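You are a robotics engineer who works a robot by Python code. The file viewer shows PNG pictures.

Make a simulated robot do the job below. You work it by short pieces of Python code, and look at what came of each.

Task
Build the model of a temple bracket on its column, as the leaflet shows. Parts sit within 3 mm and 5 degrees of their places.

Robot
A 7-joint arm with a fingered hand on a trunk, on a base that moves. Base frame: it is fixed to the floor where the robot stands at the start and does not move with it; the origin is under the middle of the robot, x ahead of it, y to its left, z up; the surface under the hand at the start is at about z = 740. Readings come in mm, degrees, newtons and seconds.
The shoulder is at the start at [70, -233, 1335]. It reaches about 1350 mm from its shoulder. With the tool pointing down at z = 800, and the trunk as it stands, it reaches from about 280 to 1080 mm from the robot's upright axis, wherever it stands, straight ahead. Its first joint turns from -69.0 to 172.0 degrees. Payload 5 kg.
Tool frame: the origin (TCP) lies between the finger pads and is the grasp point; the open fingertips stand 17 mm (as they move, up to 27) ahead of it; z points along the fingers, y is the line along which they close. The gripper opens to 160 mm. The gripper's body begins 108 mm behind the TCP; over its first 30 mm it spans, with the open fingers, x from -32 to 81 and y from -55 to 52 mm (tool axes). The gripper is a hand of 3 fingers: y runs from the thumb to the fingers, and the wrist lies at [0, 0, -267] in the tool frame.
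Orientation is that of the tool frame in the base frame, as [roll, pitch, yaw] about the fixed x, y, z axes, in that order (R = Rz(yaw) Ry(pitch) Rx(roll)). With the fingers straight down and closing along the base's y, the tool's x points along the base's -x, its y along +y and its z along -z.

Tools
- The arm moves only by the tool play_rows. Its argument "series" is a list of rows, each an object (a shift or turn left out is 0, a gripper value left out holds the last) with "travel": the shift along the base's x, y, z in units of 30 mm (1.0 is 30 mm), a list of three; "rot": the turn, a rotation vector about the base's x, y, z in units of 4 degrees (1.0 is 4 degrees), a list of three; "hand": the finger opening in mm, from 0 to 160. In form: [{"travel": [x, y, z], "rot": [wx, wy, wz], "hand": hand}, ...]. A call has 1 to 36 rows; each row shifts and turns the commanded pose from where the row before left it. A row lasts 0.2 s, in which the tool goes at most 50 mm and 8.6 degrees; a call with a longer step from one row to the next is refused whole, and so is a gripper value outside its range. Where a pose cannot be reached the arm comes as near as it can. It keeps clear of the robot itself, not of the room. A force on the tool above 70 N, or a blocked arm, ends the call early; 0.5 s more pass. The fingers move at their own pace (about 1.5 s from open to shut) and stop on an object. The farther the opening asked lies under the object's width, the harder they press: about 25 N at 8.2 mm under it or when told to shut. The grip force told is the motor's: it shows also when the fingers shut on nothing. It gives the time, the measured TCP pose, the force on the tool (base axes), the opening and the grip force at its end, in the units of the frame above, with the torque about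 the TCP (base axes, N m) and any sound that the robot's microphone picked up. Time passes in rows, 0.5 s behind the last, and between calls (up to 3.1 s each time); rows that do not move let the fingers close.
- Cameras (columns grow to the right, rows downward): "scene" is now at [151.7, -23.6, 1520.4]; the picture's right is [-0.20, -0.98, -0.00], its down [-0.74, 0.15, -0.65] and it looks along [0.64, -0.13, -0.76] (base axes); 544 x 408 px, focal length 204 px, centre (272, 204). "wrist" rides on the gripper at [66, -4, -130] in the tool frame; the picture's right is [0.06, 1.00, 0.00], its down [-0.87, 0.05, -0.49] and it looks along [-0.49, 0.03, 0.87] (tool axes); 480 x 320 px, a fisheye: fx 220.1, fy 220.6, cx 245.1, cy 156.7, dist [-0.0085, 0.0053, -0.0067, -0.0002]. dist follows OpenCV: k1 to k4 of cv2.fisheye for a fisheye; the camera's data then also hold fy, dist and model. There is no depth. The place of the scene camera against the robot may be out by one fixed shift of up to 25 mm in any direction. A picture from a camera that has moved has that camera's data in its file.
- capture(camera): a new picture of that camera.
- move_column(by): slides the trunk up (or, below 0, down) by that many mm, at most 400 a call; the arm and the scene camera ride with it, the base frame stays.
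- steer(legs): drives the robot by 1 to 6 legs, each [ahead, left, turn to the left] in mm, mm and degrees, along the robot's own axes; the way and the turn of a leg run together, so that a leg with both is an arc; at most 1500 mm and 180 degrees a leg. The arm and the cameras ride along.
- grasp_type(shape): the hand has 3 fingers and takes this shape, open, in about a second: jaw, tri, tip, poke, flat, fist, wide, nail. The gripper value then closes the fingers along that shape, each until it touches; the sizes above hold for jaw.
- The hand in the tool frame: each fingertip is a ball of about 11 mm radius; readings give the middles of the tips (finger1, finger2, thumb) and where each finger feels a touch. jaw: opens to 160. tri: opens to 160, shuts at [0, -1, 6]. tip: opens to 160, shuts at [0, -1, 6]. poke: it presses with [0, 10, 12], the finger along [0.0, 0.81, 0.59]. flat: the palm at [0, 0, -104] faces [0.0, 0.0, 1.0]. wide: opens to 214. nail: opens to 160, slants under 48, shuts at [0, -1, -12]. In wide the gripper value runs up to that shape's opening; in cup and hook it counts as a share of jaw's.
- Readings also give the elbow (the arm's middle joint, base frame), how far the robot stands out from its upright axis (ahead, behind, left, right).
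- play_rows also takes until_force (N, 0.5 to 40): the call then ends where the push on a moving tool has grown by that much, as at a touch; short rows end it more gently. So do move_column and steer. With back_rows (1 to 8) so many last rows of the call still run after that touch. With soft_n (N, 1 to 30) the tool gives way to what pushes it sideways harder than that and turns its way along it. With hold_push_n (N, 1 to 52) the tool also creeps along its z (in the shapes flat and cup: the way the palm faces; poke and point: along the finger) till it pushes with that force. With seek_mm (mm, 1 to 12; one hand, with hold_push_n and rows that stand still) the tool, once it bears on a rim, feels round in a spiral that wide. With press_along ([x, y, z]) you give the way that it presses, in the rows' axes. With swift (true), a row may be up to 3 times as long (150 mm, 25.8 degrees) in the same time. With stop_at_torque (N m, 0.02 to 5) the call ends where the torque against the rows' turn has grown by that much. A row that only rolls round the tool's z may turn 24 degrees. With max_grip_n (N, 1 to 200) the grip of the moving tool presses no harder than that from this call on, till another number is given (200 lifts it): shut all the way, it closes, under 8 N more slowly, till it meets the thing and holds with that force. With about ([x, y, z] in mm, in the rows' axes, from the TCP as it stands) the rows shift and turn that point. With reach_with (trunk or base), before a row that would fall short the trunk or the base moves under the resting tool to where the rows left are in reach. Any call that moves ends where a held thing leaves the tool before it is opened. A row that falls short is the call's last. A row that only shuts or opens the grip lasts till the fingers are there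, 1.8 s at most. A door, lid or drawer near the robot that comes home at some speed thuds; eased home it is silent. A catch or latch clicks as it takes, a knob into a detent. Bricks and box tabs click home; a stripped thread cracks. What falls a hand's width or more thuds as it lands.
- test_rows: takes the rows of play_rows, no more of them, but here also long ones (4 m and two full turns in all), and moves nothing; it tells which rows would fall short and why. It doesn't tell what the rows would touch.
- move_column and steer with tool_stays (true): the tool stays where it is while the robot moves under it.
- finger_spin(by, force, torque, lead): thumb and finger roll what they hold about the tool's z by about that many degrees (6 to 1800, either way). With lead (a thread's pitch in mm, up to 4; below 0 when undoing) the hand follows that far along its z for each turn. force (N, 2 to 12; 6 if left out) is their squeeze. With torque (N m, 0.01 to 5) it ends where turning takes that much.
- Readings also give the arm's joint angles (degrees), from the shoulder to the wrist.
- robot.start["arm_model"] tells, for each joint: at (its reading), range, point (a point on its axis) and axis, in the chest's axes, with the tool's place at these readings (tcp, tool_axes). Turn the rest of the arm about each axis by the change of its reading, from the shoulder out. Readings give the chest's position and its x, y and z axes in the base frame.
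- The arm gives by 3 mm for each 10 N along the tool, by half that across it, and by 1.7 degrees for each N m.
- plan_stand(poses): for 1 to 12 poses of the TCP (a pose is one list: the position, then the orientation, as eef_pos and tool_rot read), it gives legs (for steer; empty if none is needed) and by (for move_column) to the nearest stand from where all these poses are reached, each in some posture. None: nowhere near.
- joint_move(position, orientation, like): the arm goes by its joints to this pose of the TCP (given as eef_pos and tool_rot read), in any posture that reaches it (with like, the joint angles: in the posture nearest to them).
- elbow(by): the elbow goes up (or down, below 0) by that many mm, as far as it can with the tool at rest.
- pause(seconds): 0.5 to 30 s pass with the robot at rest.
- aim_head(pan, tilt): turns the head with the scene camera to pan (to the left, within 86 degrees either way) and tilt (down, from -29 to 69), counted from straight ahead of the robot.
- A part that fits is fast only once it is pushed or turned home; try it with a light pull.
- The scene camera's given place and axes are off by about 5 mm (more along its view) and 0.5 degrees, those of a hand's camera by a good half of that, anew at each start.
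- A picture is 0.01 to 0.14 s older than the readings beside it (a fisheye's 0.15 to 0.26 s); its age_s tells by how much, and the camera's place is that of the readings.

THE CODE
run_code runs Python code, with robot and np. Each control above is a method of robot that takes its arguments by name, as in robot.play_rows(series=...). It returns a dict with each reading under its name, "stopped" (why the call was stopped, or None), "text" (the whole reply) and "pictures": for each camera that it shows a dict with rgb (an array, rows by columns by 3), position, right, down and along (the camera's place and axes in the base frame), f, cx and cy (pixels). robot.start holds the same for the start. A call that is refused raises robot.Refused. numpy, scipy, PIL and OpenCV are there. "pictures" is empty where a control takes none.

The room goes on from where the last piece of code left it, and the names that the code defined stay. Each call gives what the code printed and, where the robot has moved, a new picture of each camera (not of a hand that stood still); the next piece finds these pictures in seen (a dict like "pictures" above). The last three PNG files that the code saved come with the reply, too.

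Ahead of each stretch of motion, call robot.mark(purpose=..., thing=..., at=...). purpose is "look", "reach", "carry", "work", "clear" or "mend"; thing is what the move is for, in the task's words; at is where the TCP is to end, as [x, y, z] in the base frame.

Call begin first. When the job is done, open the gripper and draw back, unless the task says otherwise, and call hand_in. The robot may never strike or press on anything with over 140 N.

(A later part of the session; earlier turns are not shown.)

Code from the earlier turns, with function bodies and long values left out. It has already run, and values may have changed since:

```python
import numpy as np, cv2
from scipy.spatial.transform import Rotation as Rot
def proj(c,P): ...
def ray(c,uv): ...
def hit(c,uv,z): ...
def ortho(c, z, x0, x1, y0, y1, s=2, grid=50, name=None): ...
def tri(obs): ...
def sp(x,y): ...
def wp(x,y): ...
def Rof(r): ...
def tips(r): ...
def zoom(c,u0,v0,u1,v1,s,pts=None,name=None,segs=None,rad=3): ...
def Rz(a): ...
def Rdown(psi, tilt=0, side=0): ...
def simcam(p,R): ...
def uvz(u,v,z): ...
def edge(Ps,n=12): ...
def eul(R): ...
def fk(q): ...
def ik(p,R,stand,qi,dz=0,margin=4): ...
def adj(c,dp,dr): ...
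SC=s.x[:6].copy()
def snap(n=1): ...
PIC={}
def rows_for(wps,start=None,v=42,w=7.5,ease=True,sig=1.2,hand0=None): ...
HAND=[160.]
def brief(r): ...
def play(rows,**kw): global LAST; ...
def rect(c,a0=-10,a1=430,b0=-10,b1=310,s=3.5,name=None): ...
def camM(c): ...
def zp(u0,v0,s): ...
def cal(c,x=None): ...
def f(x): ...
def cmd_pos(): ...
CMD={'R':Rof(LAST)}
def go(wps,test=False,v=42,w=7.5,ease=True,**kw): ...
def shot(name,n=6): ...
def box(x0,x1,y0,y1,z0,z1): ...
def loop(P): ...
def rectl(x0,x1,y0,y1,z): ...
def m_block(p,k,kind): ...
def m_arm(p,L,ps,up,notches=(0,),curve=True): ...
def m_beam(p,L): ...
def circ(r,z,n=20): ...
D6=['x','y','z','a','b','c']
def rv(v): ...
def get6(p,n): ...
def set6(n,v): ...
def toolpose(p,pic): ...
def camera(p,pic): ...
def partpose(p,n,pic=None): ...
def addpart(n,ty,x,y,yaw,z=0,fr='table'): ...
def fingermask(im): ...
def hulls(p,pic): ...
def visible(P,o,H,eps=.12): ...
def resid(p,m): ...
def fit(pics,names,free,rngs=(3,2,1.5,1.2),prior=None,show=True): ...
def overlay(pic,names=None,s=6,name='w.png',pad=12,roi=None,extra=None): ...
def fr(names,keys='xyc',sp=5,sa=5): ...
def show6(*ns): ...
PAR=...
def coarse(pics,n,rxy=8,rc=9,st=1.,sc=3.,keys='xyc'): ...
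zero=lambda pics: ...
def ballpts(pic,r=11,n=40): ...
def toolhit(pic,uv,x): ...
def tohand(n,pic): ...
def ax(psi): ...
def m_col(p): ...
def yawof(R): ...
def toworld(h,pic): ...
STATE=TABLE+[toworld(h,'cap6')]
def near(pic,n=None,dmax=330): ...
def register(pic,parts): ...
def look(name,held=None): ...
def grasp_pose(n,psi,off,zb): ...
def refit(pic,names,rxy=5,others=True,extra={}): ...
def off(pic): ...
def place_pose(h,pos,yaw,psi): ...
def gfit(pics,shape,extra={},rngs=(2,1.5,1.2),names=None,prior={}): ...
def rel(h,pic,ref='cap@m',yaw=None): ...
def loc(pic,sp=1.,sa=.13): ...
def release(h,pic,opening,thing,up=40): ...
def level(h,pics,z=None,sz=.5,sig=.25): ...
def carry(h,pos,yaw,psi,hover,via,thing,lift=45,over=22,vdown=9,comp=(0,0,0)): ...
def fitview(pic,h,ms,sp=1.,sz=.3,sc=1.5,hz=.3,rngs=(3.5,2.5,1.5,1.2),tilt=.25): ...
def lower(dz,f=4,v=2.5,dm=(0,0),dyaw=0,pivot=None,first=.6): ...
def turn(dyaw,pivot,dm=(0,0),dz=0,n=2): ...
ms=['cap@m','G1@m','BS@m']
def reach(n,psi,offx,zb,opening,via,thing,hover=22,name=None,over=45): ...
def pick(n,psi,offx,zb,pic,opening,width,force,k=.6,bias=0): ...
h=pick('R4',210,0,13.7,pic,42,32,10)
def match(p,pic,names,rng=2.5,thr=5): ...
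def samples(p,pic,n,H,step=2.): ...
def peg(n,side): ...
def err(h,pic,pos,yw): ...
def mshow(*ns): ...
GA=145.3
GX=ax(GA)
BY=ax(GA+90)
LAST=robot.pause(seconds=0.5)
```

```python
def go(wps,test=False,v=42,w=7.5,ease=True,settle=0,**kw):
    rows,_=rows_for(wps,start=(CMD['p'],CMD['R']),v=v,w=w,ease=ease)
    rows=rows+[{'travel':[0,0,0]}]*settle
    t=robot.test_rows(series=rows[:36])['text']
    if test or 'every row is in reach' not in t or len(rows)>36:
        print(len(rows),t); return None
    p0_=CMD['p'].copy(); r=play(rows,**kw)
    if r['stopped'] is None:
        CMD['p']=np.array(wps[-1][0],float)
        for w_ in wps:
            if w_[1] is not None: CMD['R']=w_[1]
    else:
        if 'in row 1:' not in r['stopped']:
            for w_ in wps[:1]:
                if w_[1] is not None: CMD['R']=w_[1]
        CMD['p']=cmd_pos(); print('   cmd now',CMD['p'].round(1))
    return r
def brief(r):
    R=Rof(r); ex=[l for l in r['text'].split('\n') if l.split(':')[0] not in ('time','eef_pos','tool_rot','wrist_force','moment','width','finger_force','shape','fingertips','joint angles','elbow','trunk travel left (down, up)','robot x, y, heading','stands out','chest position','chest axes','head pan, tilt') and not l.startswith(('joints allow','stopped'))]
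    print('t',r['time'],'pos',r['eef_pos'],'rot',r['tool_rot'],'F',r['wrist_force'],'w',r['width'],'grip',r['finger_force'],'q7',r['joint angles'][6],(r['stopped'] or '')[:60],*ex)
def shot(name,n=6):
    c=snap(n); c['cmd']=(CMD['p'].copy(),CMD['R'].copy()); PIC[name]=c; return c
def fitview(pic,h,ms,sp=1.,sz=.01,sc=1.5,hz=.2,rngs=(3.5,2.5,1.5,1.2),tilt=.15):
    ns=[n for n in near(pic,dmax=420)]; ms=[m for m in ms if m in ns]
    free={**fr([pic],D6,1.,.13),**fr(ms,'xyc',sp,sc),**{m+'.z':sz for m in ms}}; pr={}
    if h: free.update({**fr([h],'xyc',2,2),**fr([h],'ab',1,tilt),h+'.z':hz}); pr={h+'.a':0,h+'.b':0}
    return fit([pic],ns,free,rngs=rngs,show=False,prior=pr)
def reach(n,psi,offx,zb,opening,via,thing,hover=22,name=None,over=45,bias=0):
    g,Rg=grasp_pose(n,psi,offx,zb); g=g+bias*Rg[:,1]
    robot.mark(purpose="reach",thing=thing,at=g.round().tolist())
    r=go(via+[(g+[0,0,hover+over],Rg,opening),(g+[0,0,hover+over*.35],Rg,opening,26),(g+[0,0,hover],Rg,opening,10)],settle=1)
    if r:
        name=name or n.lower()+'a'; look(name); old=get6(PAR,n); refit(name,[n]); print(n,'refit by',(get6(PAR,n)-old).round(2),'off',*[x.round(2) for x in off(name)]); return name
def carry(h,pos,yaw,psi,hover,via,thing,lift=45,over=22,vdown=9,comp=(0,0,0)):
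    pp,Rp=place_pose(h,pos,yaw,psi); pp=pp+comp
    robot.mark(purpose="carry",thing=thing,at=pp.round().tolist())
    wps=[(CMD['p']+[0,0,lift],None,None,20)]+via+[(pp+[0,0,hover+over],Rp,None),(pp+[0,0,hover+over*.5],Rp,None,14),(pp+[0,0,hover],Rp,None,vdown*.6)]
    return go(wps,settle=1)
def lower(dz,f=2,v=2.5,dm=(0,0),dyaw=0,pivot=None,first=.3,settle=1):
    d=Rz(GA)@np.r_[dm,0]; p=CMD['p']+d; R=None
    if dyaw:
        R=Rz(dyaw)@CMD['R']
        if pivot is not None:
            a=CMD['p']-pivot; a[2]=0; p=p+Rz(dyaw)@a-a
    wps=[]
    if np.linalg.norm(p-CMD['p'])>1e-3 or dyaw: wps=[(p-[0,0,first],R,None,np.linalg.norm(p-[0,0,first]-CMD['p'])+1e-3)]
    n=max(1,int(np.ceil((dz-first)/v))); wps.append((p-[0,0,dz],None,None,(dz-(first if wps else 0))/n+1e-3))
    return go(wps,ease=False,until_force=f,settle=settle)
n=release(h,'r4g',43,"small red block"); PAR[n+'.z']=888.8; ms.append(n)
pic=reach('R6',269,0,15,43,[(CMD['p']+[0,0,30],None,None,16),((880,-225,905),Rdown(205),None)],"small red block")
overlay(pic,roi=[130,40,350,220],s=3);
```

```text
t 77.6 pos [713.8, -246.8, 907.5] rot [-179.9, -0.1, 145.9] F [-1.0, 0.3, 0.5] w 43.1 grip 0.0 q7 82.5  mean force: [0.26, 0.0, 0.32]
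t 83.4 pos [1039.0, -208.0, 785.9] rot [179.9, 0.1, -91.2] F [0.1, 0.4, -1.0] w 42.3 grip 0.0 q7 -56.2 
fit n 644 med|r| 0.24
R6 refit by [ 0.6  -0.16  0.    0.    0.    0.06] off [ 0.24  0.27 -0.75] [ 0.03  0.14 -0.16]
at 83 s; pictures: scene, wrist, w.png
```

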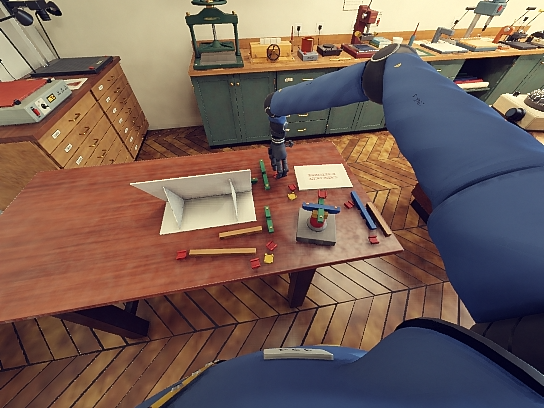

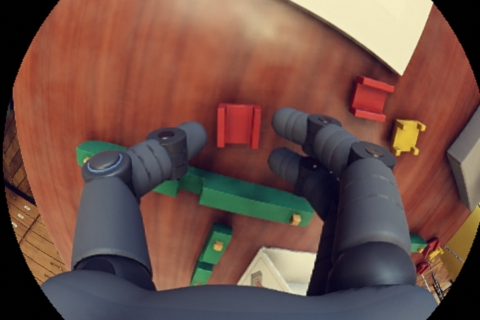

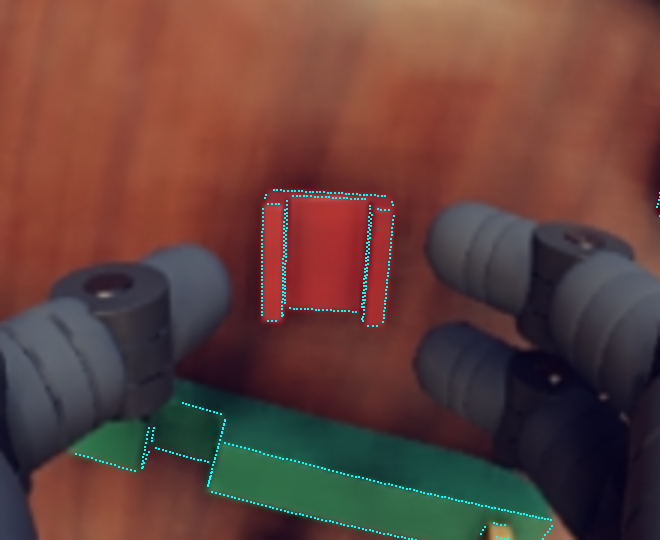

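```python
h=pick('R6',269,0,14.2,pic,41,32,10,k=.8)
pos,yw=peg('G1@m',GX)
r=carry(h,pos,GA,325,10,[((860,-170,915),Rdown(295),None),((700,-150,952),Rdown(318),None)],"small red block",lift=40,over=26)
if r:
    look('r6c',h); fitview('r6c',h,ms); show6(h); mshow(*ms); e,dy=err(h,'r6c',*peg('G1@m',GX)); overlay('r6c',roi=[120,0,370,200],s=4)
```

```text
t 84.8 pos [1038.9, -208.3, 760.7] rot [-179.9, 0.1, -90.8] F [-0.7, 0.5, -0.9] w 41.0 grip 0.1 q7 -57.0 
t 85.9 pos [1039.0, -208.2, 760.6] rot [-179.9, 0.1, -90.8] F [0.8, -0.5, 0.6] w 27.0 grip 10.0 q7 -56.9  mean force: [0.15, 0.13, -0.05] touch: [[14.6, 16.0, 6.2], [-15.3, 15.2, 6.3], [0.3, -17.0, 5.5]]
moved by grip [ 0.39  0.23  0.    0.    0.   -1.26] off [ 0.3  0.4 -1. ]
R6@h [ -0.     0.71 -19.58  -0.08  -0.05  -1.56]
t 90.0 pos [625.0, -182.8, 919.5] rot [-179.9, 0.1, -33.1] F [0.9, -0.9, -0.2] w 27.3 grip 9.8 q7 -85.9  touch: [[14.7, 15.4, 6.3], [-15.4, 14.6, 6.0], [0.4, -17.0, 4.9]]
R6@h [ -0.     0.75 -19.56  -0.     0.    -1.92]
cap@m [  0.51  -0.35 839.93] yaw -1.08 | G1@m [ -0.33  -0.33 864.29] yaw -1.55 | BS@m [  0.47   0.03 864.36] yaw -0.9 | R4@m [-54.09  -0.4  888.8 ] yaw 0.46 | 
to go (model axes) [ -1.34  -1.61 -11.5 ] yaw -1.21 tilt [-0.12  0.18] off [0.5 0.5 1.5]
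at 90 s; pictures: scene, wrist, w.png
```

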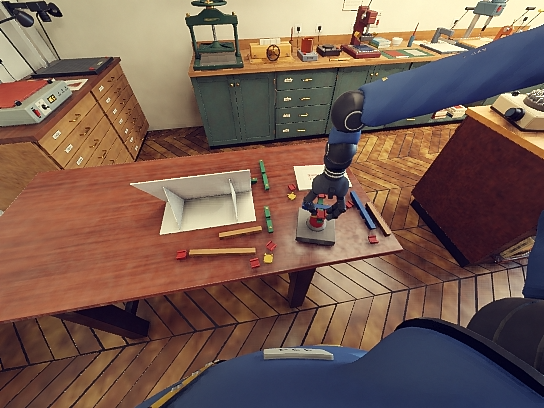

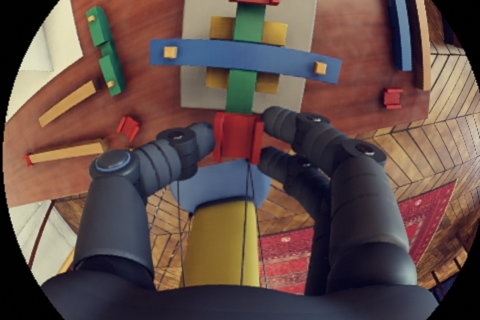

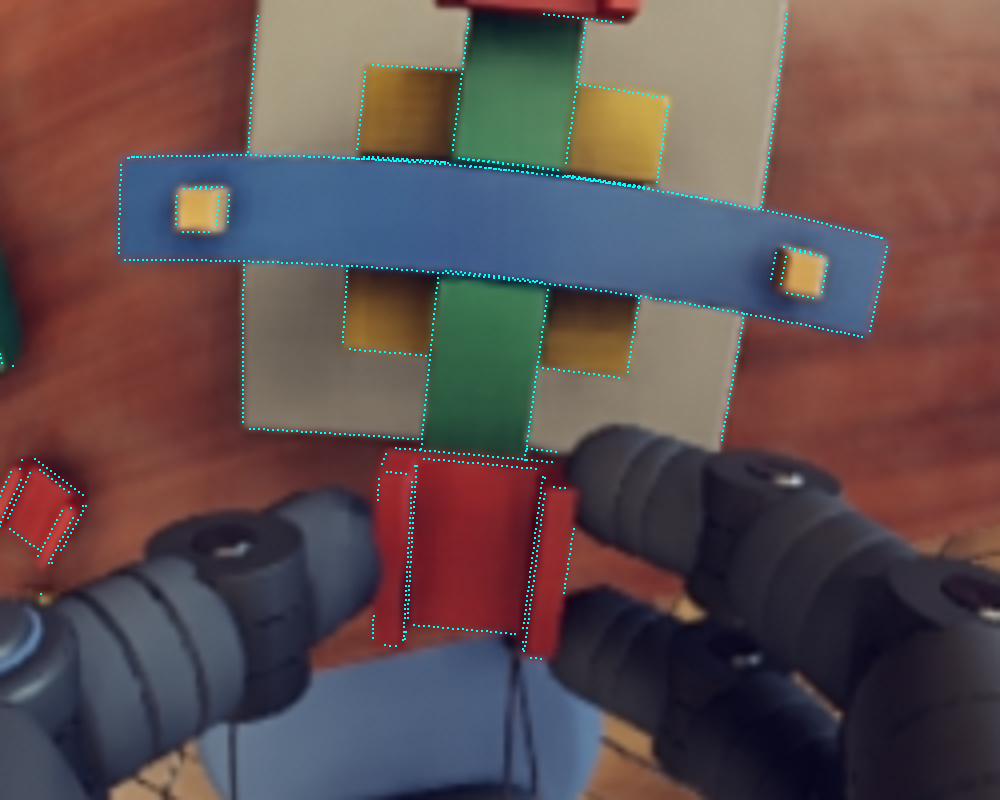

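```python
r=lower(10,1.8,2,dm=(-0.3,-1.3))
look('r6d',h); fitview('r6d',h,ms); show6(h); mshow(*ms); e,dy=err(h,'r6d',*peg('G1@m',GX))
```

```text
t 92.0 pos [626.1, -184.3, 909.0] rot [-179.9, 0.1, -33.1] F [-0.3, 1.0, 1.8] w 27.7 grip 9.8 q7 -86.2 stopped in row 7: the force on the tool changed by as much a touch: [[14.6, 16.1, 6.1], [-15.1, 14.7, 5.9], [-0.1, -16.3, 4.9]]
   cmd now [ 626.9 -183.   909.4]
R6@h [ -0.23   0.72 -19.54   0.01  -0.    -1.79]
cap@m [  0.54  -0.02 839.93] yaw -1.62 | G1@m [ -0.34   0.1  864.29] yaw -1.82 | BS@m [  0.55   0.26 864.36] yaw -1.34 | R4@m [-54.09  -0.4  888.8 ] yaw 0.46 | 
to go (model axes) [-1.06 -0.27 -0.9 ] yaw -1.62 tilt [-0.07  0.21] off [ 0.7 -0.  -0.1]
at 92 s; pictures: scene, wrist
```

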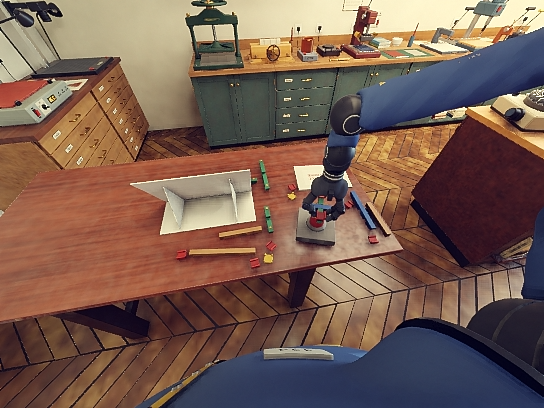

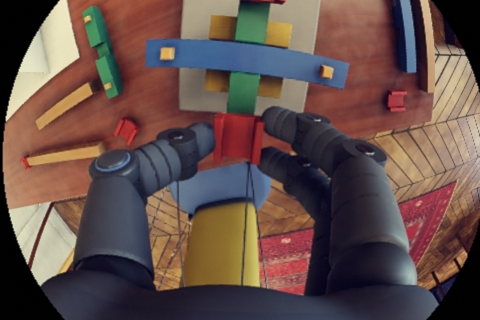

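```python
def nudge(dm,dz=0,dyaw=0,settle=2):
    return go([(CMD['p']+Rz(GA)@np.r_[dm,dz],Rz(dyaw)@CMD['R'] if dyaw else None,None,10)],ease=False,settle=settle)
r=nudge((-0.4,1.6),0.6)
look('r6e',h); fitview('r6e',h,ms); mshow(*ms); e,dy=err(h,'r6e',*peg('G1@m',GX))
```

```text
t 92.6 pos [626.4, -184.3, 910.7] rot [-179.8, 0.1, -33.1] F [0.8, -0.7, -0.4] w 27.6 grip 9.7 q7 -86.4  mean force: [-0.24, 0.64, 0.09] touch: [[15.5, 15.7, 6.1], [-14.8, 14.1, 6.3], [0.4, -16.7, 5.4]]
cap@m [  0.88  -0.17 839.93] yaw -0.52 | G1@m [ -0.65   0.15 864.29] yaw -0.22 | BS@m [  0.37   0.41 864.36] yaw -0.32 | R4@m [-54.66  -0.4  888.8 ] yaw 0.78 | 
to go (model axes) [-0.79 -0.66 -1.48] yaw 0.13 tilt [-0.07  0.22] off [ 0.7  0.2 -0.2]
at 93 s; pictures: scene, wrist
```

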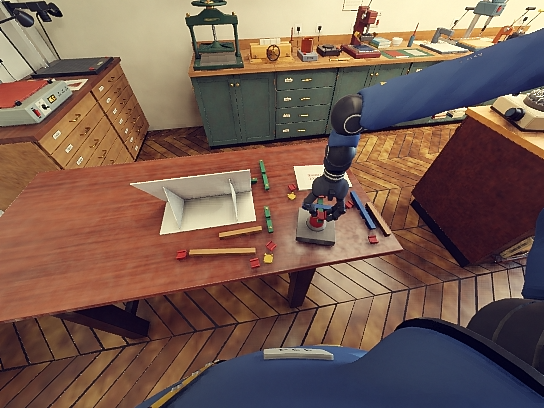

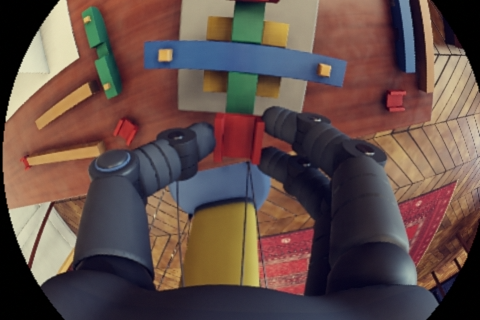

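```python
def release(h,pic,width,opening,thing,up=40,z=None):
    n=toworld(h,pic); STATE.append(n); ms.append(n)
    if z is not None: PAR[n+'.z']=z
    robot.mark(purpose="clear",thing=thing,at=(CMD['p']+[0,0,up]).round().tolist())
    play([{'hand':width-4},{'hand':width+1},{'hand':opening},{'travel':[0,0,0]}]); return n
n=release(h,'r6e',32,42,"small red block",z=889.2); PAR['R4@m.z']=889.2
look('r6f'); fitview('r6f',None,ms); mshow(*ms); print(Rz(GA).T@off('r6f')[0]); overlay('r6f',roi=[120,0,370,200],s=4);
```

```text
t 94.0 pos [626.4, -184.3, 910.6] rot [-179.8, 0.1, -33.1] F [-0.7, 0.2, -0.1] w 40.7 grip 0.0 q7 -86.3  mean force: [-0.24, -0.02, 0.15]
cap@m [  0.76   0.04 839.93] yaw -0.74 | G1@m [ -0.7    0.31 864.29] yaw -0.51 | BS@m [  0.26   0.41 864.36] yaw -0.26 | R4@m [-54.66  -0.4  889.2 ] yaw 0.78 | R6@m [ 54.43   0.28 889.2 ] yaw -0.64 | 
[ 0.6301404   0.08575449 -0.0702552 ]
at 94 s; pictures: scene, wrist, w.png
```

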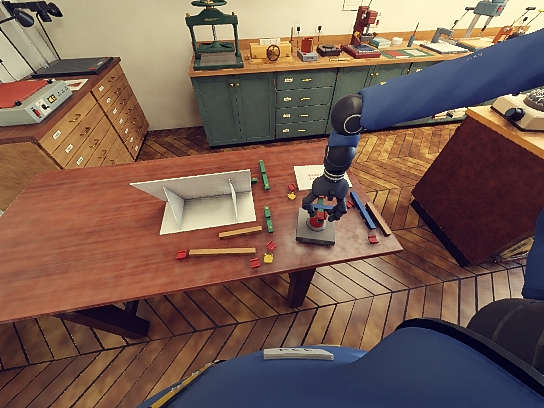

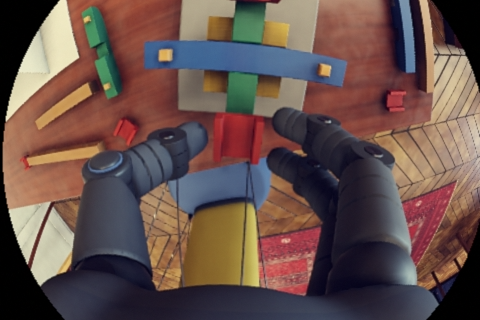

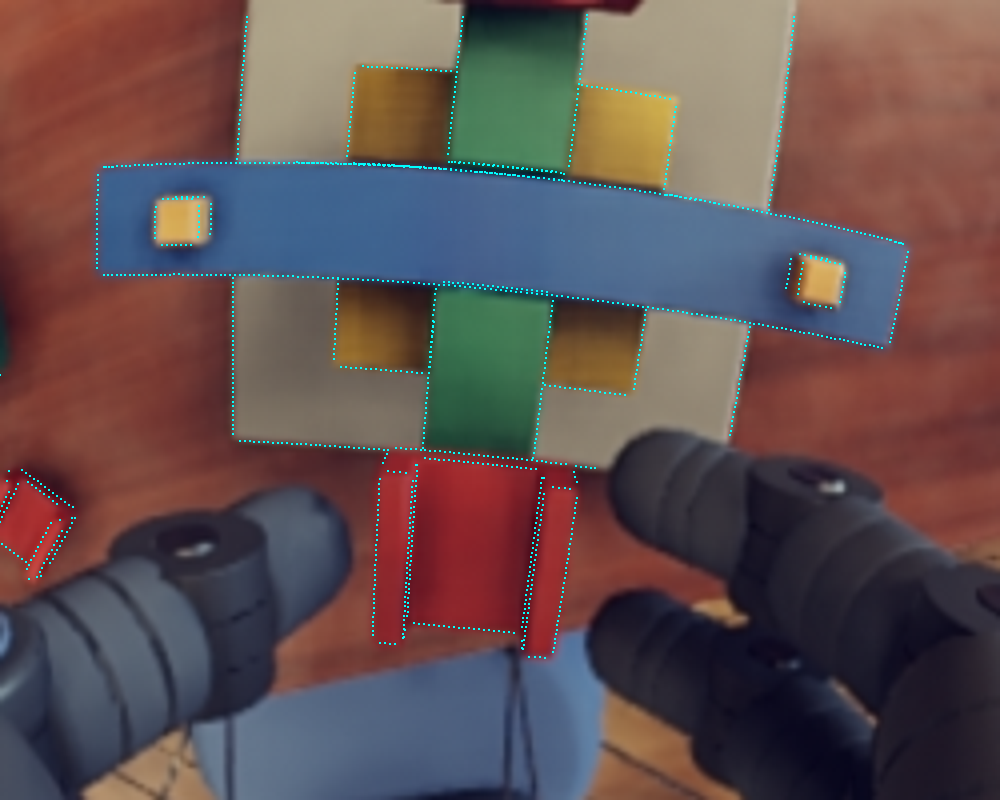

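```python
pic=reach('Y1',275,0,13.5,42,[(CMD['p']+[0,0,40],None,None,16),((720,-160,955),Rdown(305),None),((830,-190,900),Rdown(282),None)],"small yellow block")
if pic:
    h=pick('Y1',275,0,13.5,pic,40,32,10,k=.8); overlay('y1b',roi=[180,80,310,200],s=6)
```

```text
t 97.6 pos [872.5, -210.2, 783.9] rot [-179.9, -0.1, -85.0] F [-0.8, -0.3, -0.1] w 41.0 grip 0.0 q7 -51.7 
fit n 551 med|r| 0.22
Y1 refit by [ 0.31 -0.26  0.    0.    0.   -0.3 ] off [-1.19  0.9   0.84] [-0.18 -0.25 -0.06]
t 98.7 pos [872.8, -211.0, 759.6] rot [-180.0, 0.0, -85.5] F [-0.3, 0.0, 0.3] w 39.2 grip 0.1 q7 -52.2 
t 99.9 pos [873.1, -211.0, 759.9] rot [-179.9, 0.0, -85.5] F [0.2, 0.0, -0.4] w 27.6 grip 10.6 q7 -52.1  mean force: [-0.13, -0.2, 0.01] touch: [[15.2, 16.2, 6.0], [-15.0, 15.3, 6.6], [0.3, -17.2, 6.9]]
moved by grip [ 0.8  -0.09  0.    0.    0.   -1.4 ] off [-0.6  0.6 -0.6]
Y1@h [ -0.02   0.84 -18.06  -0.2    0.2   88.8 ]
at 100 s; pictures: scene, wrist, w.png
```

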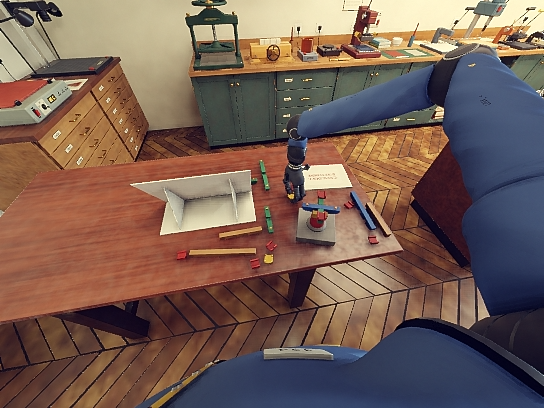

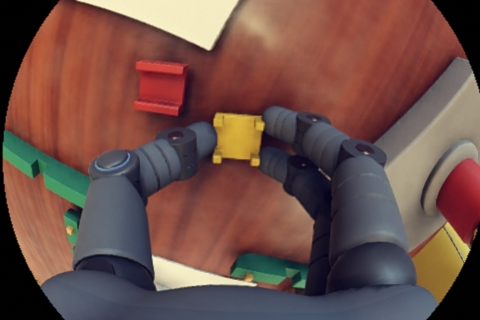

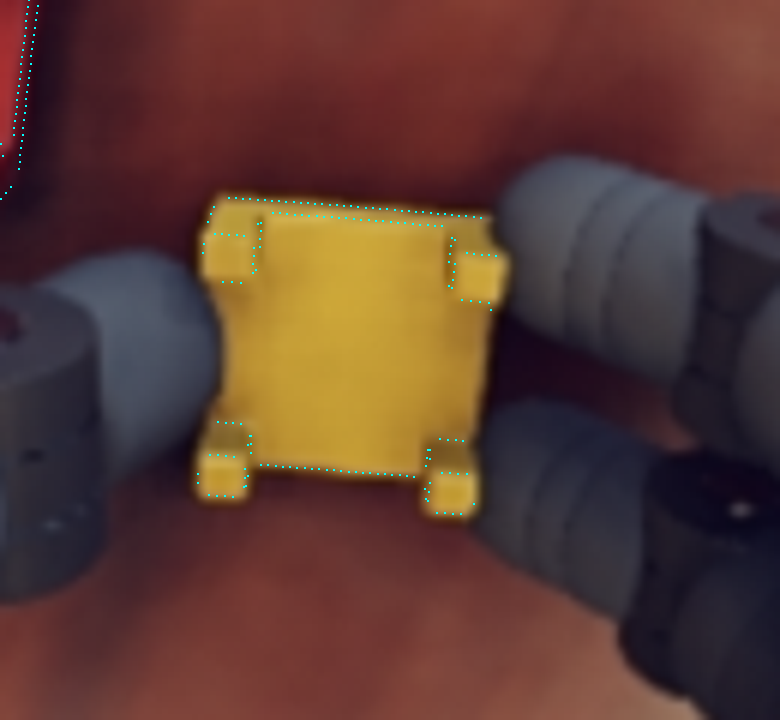

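```python
pos,yw=peg('BS@m',-BY); pos[2]=889.3
r=carry(h,pos,GA,235,9.5,[((790,-170,915),Rdown(250),None)],"small yellow block",lift=40,over=24)
if r:
    look('y1c',h); fitview('y1c',h,ms); show6(h); mshow(*ms); e,dy=err(h,'y1c',*peg('BS@m',-BY)); overlay('y1c',roi=[120,0,370,200],s=4)
```

```text
t 101.8 pos [803.0, -176.6, 891.6] rot [-179.7, 0.2, -105.7] F [0.6, 0.4, -0.8] w 19.2 grip 0.0 q7 -22.5 stopped in row 8: the held thing left the tool; the commande heard: thud
   cmd now [ 802.  -175.1  894. ]
Y1@h [ -0.02   0.84 -18.06   0.     0.    88.8 ]
cap@m [  3.81   1.06 839.93] yaw -0.7 | G1@m [  1.21   1.17 864.29] yaw -0.48 | BS@m [  3.72   1.5  864.36] yaw -0.6 | R4@m [-54.36   2.1  889.2 ] yaw 1.08 | R6@m [ 55.1    0.98 889.2 ] yaw -0.41 | 
to go (model axes) [88.81 52.27 15.48] yaw -18.04 tilt [0.46 0.28] off [ 0.3  0.6 -2.6]
at 102 s; pictures: scene, wrist, w.png
```

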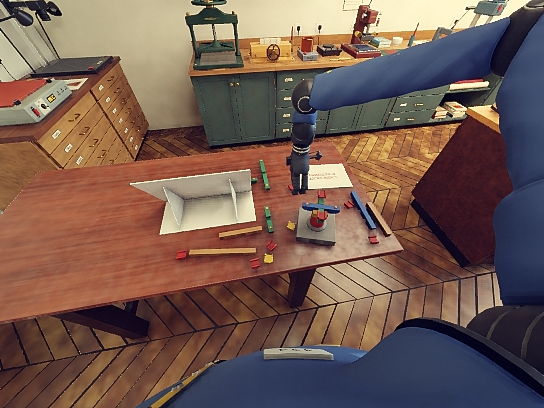

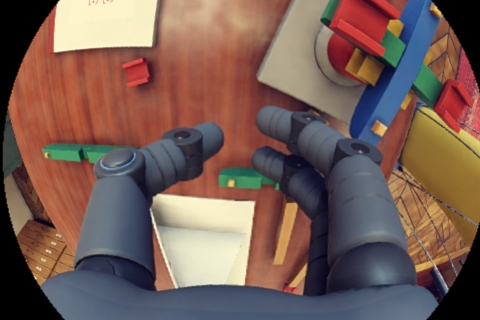

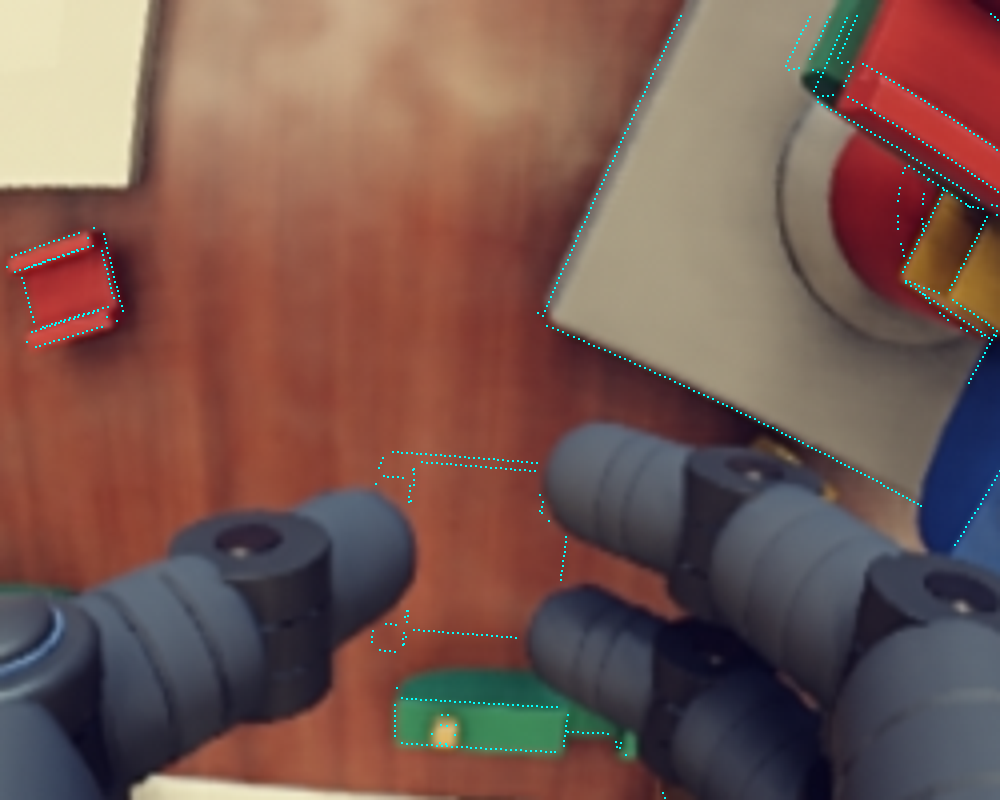

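```python
def scene(n=8):
    cs=[robot.capture(camera='scene')['pictures']['scene'] for _ in range(n)]; c=dict(cs[-1]); c['rgb']=np.mean([x['rgb'].astype(float) for x in cs],0).round().astype(np.uint8); return c
sc=scene(); zoom(sc,245,185,345,275,11,name='s.png')
zoom(PIC['y1c'],280,90,360,150,10,name='w.png')
scc=adj(sc,Rz(-14.7)@SC[:3],Rz(-14.7)@SC[3:])
for nm in ['R2','Y2','R1']: print(nm,proj(scc,partpose(PAR,nm)[0]+[0,0,10]).round(1))
print(hit(scc,(290.5,225.5),751))
```

```text
R2 [271.5 245.4]
Y2 [268.9 258. ]
R1 [255.3 263.1]
[ 720.35446616 -115.91963146  751.        ]
at 102 s; pictures: s.png, w.png
```

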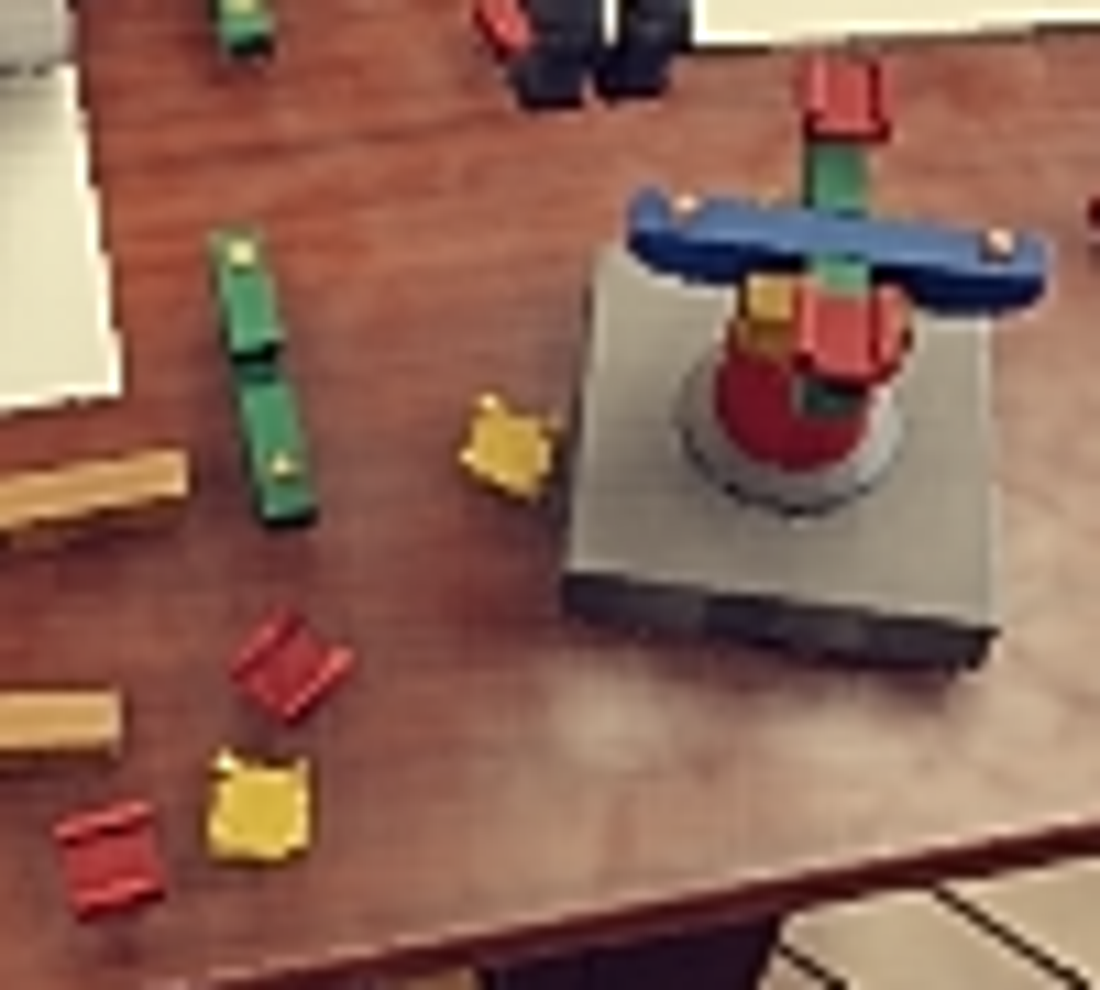

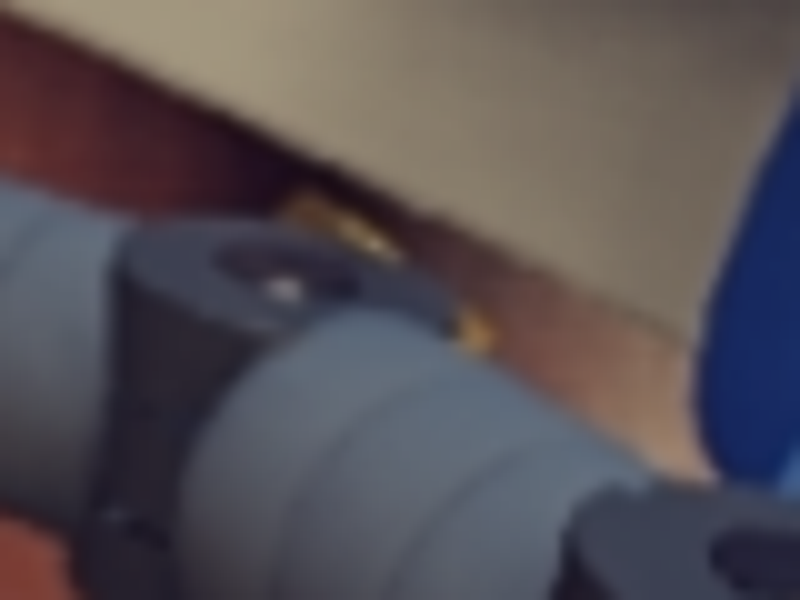

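```python
def setm(n,x,y,yaw):
    p=get6(PAR,'COL')[:3]+Rz(GA)@np.array([x,y,0]); PAR[n+'.x'],PAR[n+'.y']=p[:2]; c=PAR[n+'.c']; PAR[n+'.c']=c+((GA+yaw-c+45)%90-45)
for n,v in {'cap@m':(.5,0,-.6),'G1@m':(.1,.3,-.4),'BS@m':(.26,.41,-.3),'R4@m':(-54.2,.4,0),'R6@m':(54.4,.3,-.6)}.items(): setm(n,*v)
PIC['y1c']['parts'].remove(h); STATE.append('Y1')
def mod(p): return Rz(GA).T@(np.asarray(p)-np.r_[get6(PAR,'COL')[:2],0])
f=zp(245,185,11)
for uv,z in [((488,402),759),((553,420),759),((535,476),759),((464,453),759),((226,760),759),((302,768),759),((567,577),774.4),((997,630),774.4),((600,255),774.4)]:
    print(uv,hit(scc,f(*uv),z).round(1),mod(hit(scc,f(*uv),z)).round(1))
cm=camera(PAR,'y1c'); g_=zp(280,90,10)
for uv in [(372,240),(475,332)]: print(mod(hit(cm,g_(*uv),759)).round(1))
zoom(sc,270,105,340,200,10,name='s.png');
```

```text
(488, 402) [ 739.7 -117.8  759. ] [  -1.2 -116.7  759. ]
(553, 420) [ 720.7 -136.9  759. ] [  3.6 -90.2 759. ]
(535, 476) [ 700.6 -117.2  759. ] [ 31.4 -95.  759. ]
(464, 453) [722.2 -97.4 759. ] [  24.9 -123.6  759. ]
(226, 760) [643.2  41.9 759. ] [ 169.1 -193.1  759. ]
(302, 768) [628.7  18.8 759. ] [ 167.9 -165.9  759. ]
(567, 577) [648.1 -99.5 774.4] [ 84.6 -79.7 774.4]
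(997, 630) [ 560.7 -229.   774.4] [ 82.7  76.6 774.4]
(600, 255) [ 775.7 -189.6  774.4] [-71.6 -78.2 774.4]
[ 12.5 -87.8 759. ]
[ 32.2 -92.8 759. ]
at 102 s; pictures: s.png
```

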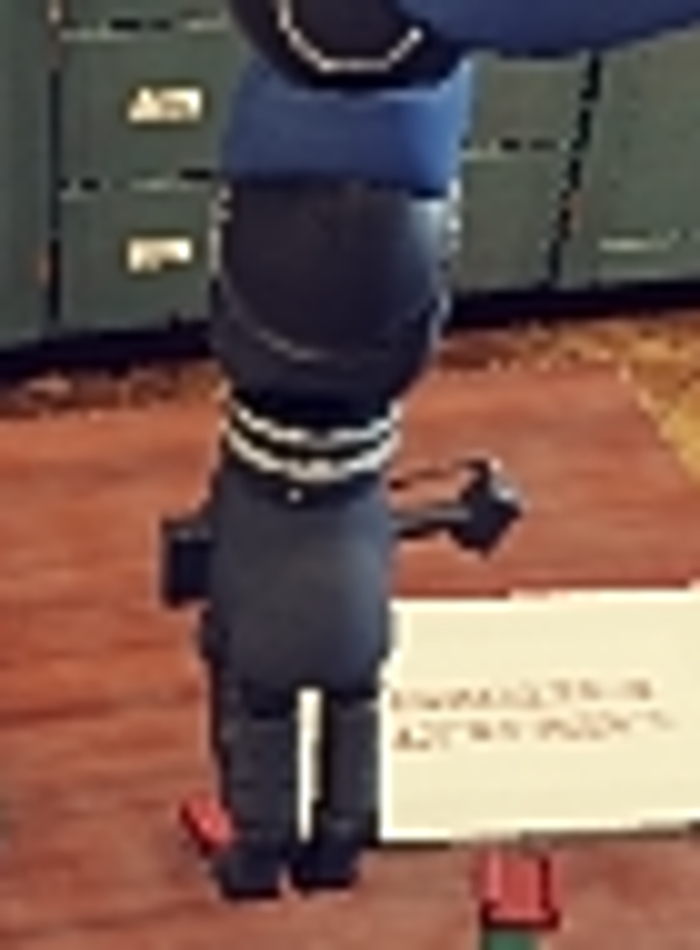

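```python
setm('Y1',15.5,-104.3,-12); t=partpose(PAR,'Y1')[0]; Rg=Rdown(223.3,-25)
robot.mark(purpose="mend",thing="small yellow block",at=(t+[0,0,16]).round().tolist())
r=go([(t+[0,0,16]-95*Rg[:,2],Rg,None)],v=30,w=6)
if r:
    LAST=robot.grasp_type(shape='tip'); brief(LAST); print(LAST['fingertips']); HAND[0]=160.
    r=go([(t+[0,0,16]-45*Rg[:,2],Rg,46)],v=12,settle=2); print(LAST['fingertips'])
    look('y1e'); refit('y1e',['Y1'],6); mshow('Y1'); print(off('y1e')); overlay('y1e',roi=[110,0,390,240],s=4,extra=ballpts('y1e'))
```

```text
t 104.9 pos [746.3, -95.1, 843.1] rot [-170.4, -23.2, -158.8] F [-0.6, -0.5, 0.4] w 19.2 grip 0.0 q7 42.9 
t 105.8 pos [748.3, -93.2, 843.3] rot [-170.4, -23.2, -158.8] F [-0.8, 0.1, 0.2] w 160.0 grip 0.0 q7 43.1 
[[14.8, 87.1, 8.0], [-14.7, 87.2, 8.2], [0.2, -87.7, 6.6]]
t 108.3 pos [732.5, -107.7, 797.6] rot [-170.4, -23.2, -158.8] F [0.3, -0.4, 0.3] w 47.3 grip 0.0 q7 43.2  mean force: [0.18, 0.15, -0.16]
[[14.8, 32.1, 6.5], [-14.9, 32.1, 6.5], [0.2, -35.9, 4.1]]
fit n 662 med|r| 0.15
Y1 [  11.86 -104.26  740.94] yaw -8.56 | 
(array([-0.28056474, -1.06166747, -1.05373964]), array([ -6.45760026,  -6.05956804, -18.116963  ]))
at 108 s; pictures: scene, wrist, w.png
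```

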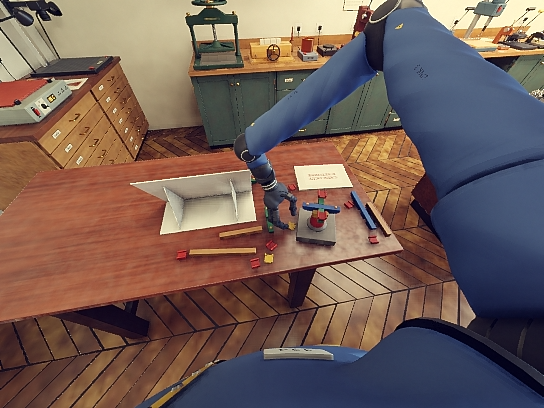

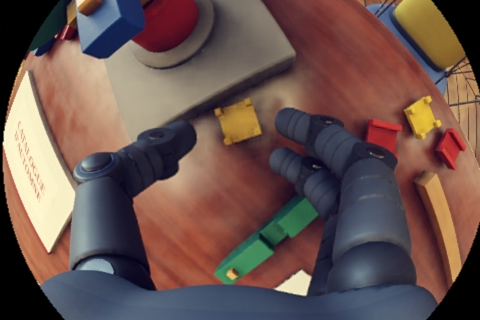

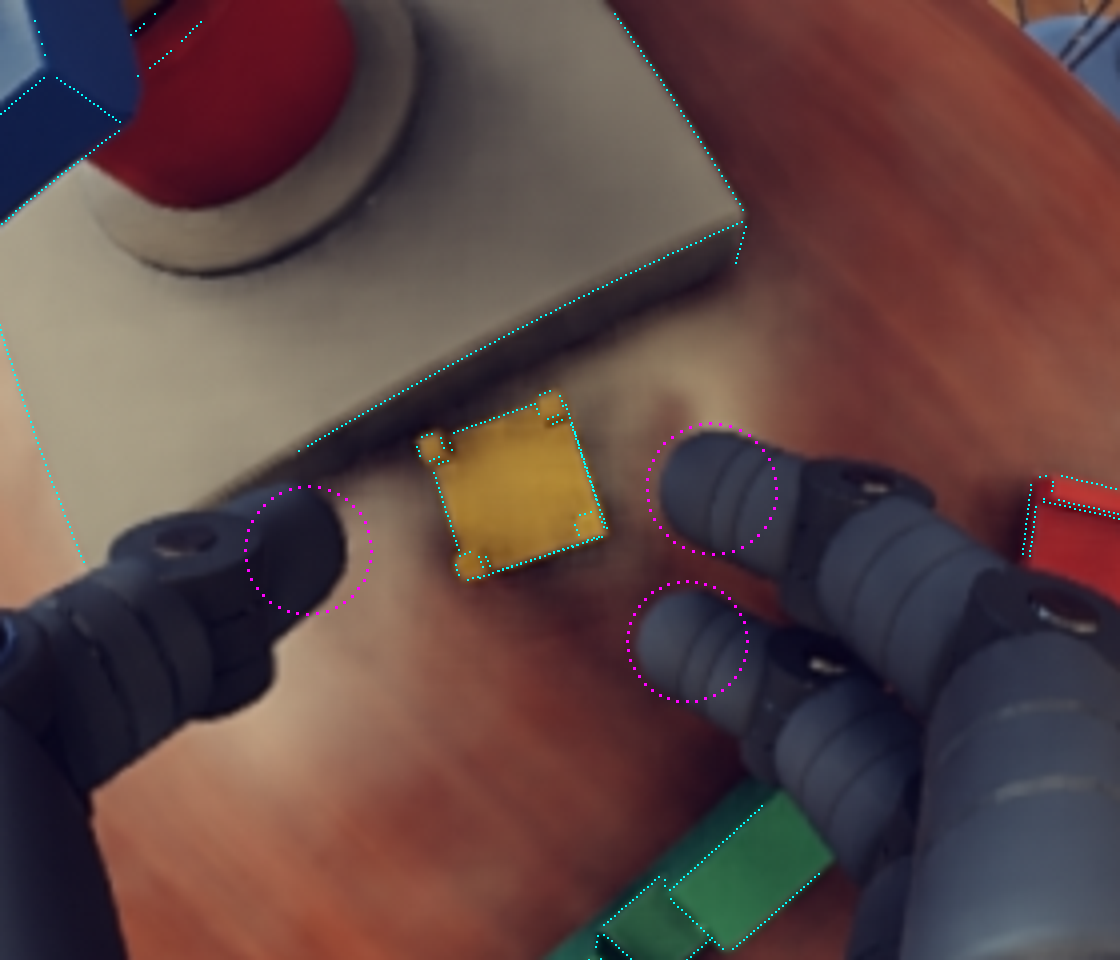

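```python
CMD['R']=Rof(LAST); CMD['p']=cmd_pos()
_go=go
def go(wps,**kw):
    r=_go(wps,**kw)
    if r is not None and np.degrees(Rot.from_matrix(Rof(r)@CMD['R'].T).magnitude())>1.2:
        print('   orientation differs: taking the reading'); CMD['R']=Rof(r); CMD['p']=cmd_pos()
    return r
t=partpose(PAR,'Y1')[0]; Rg=Rdown(GA+90-8.6,-20); th=np.array([0.2,-35.0,4.3])
p1=t+[0,0,10.5+11.5]-Rg@th
robot.mark(purpose="mend",thing="small yellow block",at=p1.round().tolist())
r=go([(p1+[0,0,20],Rg,None),(p1+[0,0,6],None,None,7)],v=14,w=5)
r=go([(p1+[0,0,-4],None,None,2)],ease=False,until_force=2)
look('y1f'); refit('y1f',['Y1'],3); mshow('Y1'); overlay('y1f',roi=[110,40,390,220],s=4,extra=ballpts('y1f')); print(LAST['fingertips'])
```

```text
t 110.5 pos [696.6, -95.6, 773.9] rot [179.9, -20.1, -133.1] F [0.5, 0.4, -0.7] w 47.3 grip 0.0 q7 24.1 
t 111.5 pos [696.1, -96.2, 770.8] rot [-180.0, -20.1, -133.1] F [1.1, -0.5, 2.0] w 46.9 grip 0.0 q7 24.2 stopped in row 3: the force on the tool changed by as much a touch: [-, -, [-7.5, -38.5, 18.3]]
   cmd now [696.3 -95.7 770.7]
fit n 532 med|r| 0.15
Y1 [  11.98 -104.75  740.94] yaw -9.33 | 
[[14.6, 32.7, 5.0], [-15.1, 32.7, 5.5], [0.3, -34.7, 4.6]]
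at 112 s; pictures: scene, wrist, w.png
```

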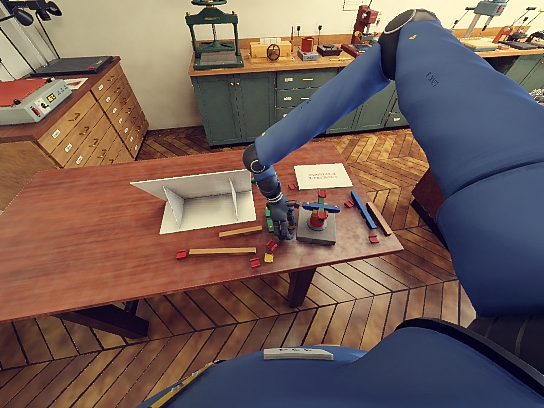

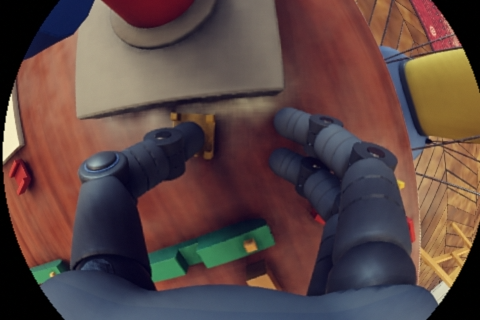

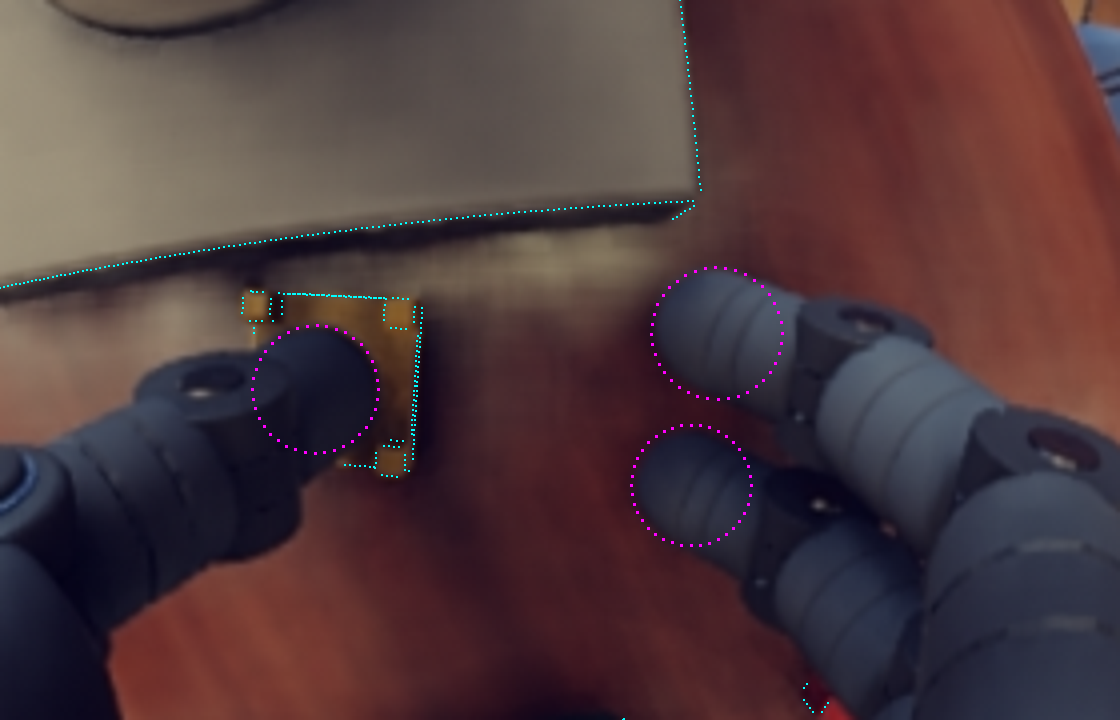

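```python
d=Rz(GA)@np.array([23,-29,0])
r=go([(CMD['p']+d,None,None)],v=8)
look('y1g'); PAR['Y1.x']+=d[0]; PAR['Y1.y']+=d[1]; refit('y1g',['Y1'],8); mshow('Y1'); overlay('y1g',roi=[110,40,390,220],s=3,name='s.png')
```

```text
t 113.4 pos [693.7, -58.8, 771.3] rot [-180.0, -20.1, -133.1] F [0.0, 0.0, 0.7] w 46.1 grip 0.0 q7 27.5  touch: [-, -, [-7.3, -35.9, 17.1]]
fit n 411 med|r| 0.16
Y1 [  31.35 -128.74  740.94] yaw -10.4 |
at 113 s; pictures: scene, wrist, s.png
```

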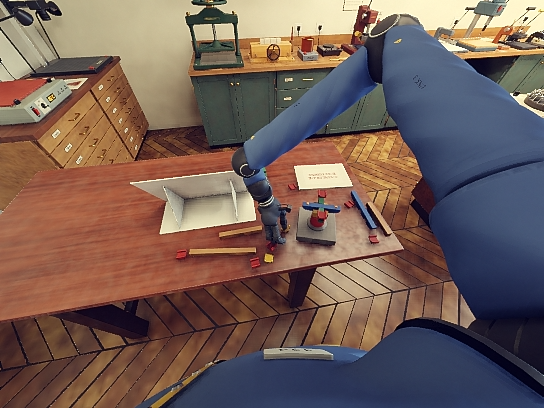

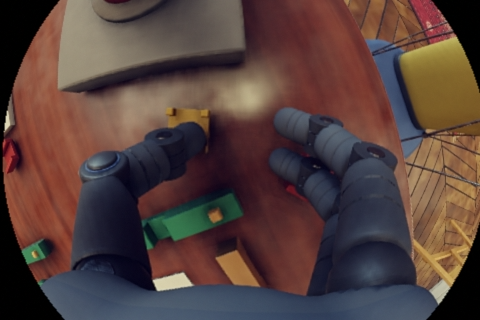

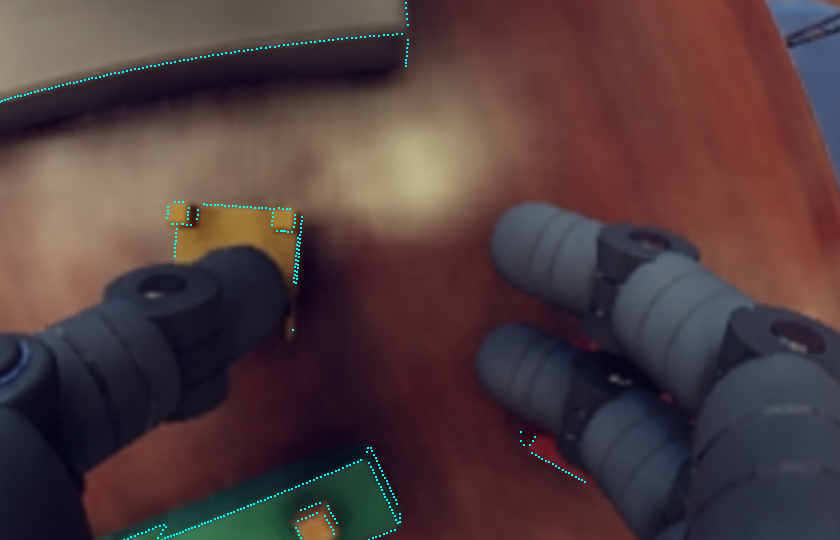

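```python
g,Rg=grasp_pose('Y1',225,0,13.5)
r=go([(CMD['p']+[0,0,20],None,None,10),(g+[0,0,42],Rg,None)],v=14,w=5)
LAST=robot.grasp_type(shape='nail'); HAND[0]=160.; print(LAST['fingertips'])
r=go([(g+[0,0,20],None,42)],v=6,settle=4); print(LAST['fingertips'])
look('y1h'); refit('y1h',['Y1'],3); mshow('Y1'); print(off('y1h')); overlay('y1h',roi=[110,60,390,220],s=4,extra=ballpts('y1h'))
sc=scene(); zoom(sc,245,170,325,260,10,name='s.png');
```

```text
t 115.6 pos [717.4, -89.8, 803.7] rot [179.9, 0.1, -134.8] F [-0.2, -0.4, 0.3] w 45.2 grip 0.1 q7 19.6 
[[14.2, 89.5, 6.9], [-14.2, 89.5, 6.1], [-0.5, -88.5, 5.9]]
t 120.0 pos [716.4, -88.7, 780.5] rot [180.0, 0.1, -134.9] F [0.1, 0.1, -0.5] w 41.2 grip 0.1 q7 18.8  mean force: [0.2, 0.13, 0.1]
[[14.8, 31.0, -12.1], [-14.9, 30.1, -12.2], [-0.2, -33.9, -12.0]]
fit n 591 med|r| 0.15
Y1 [  31.64 -129.31  740.94] yaw -10.39 | 
(array([-0.56393195,  1.32795796, -0.19258869]), array([-0.01710508, -0.10316776,  0.25035168]))
at 120 s; pictures: scene, wrist, w.png, s.png
```

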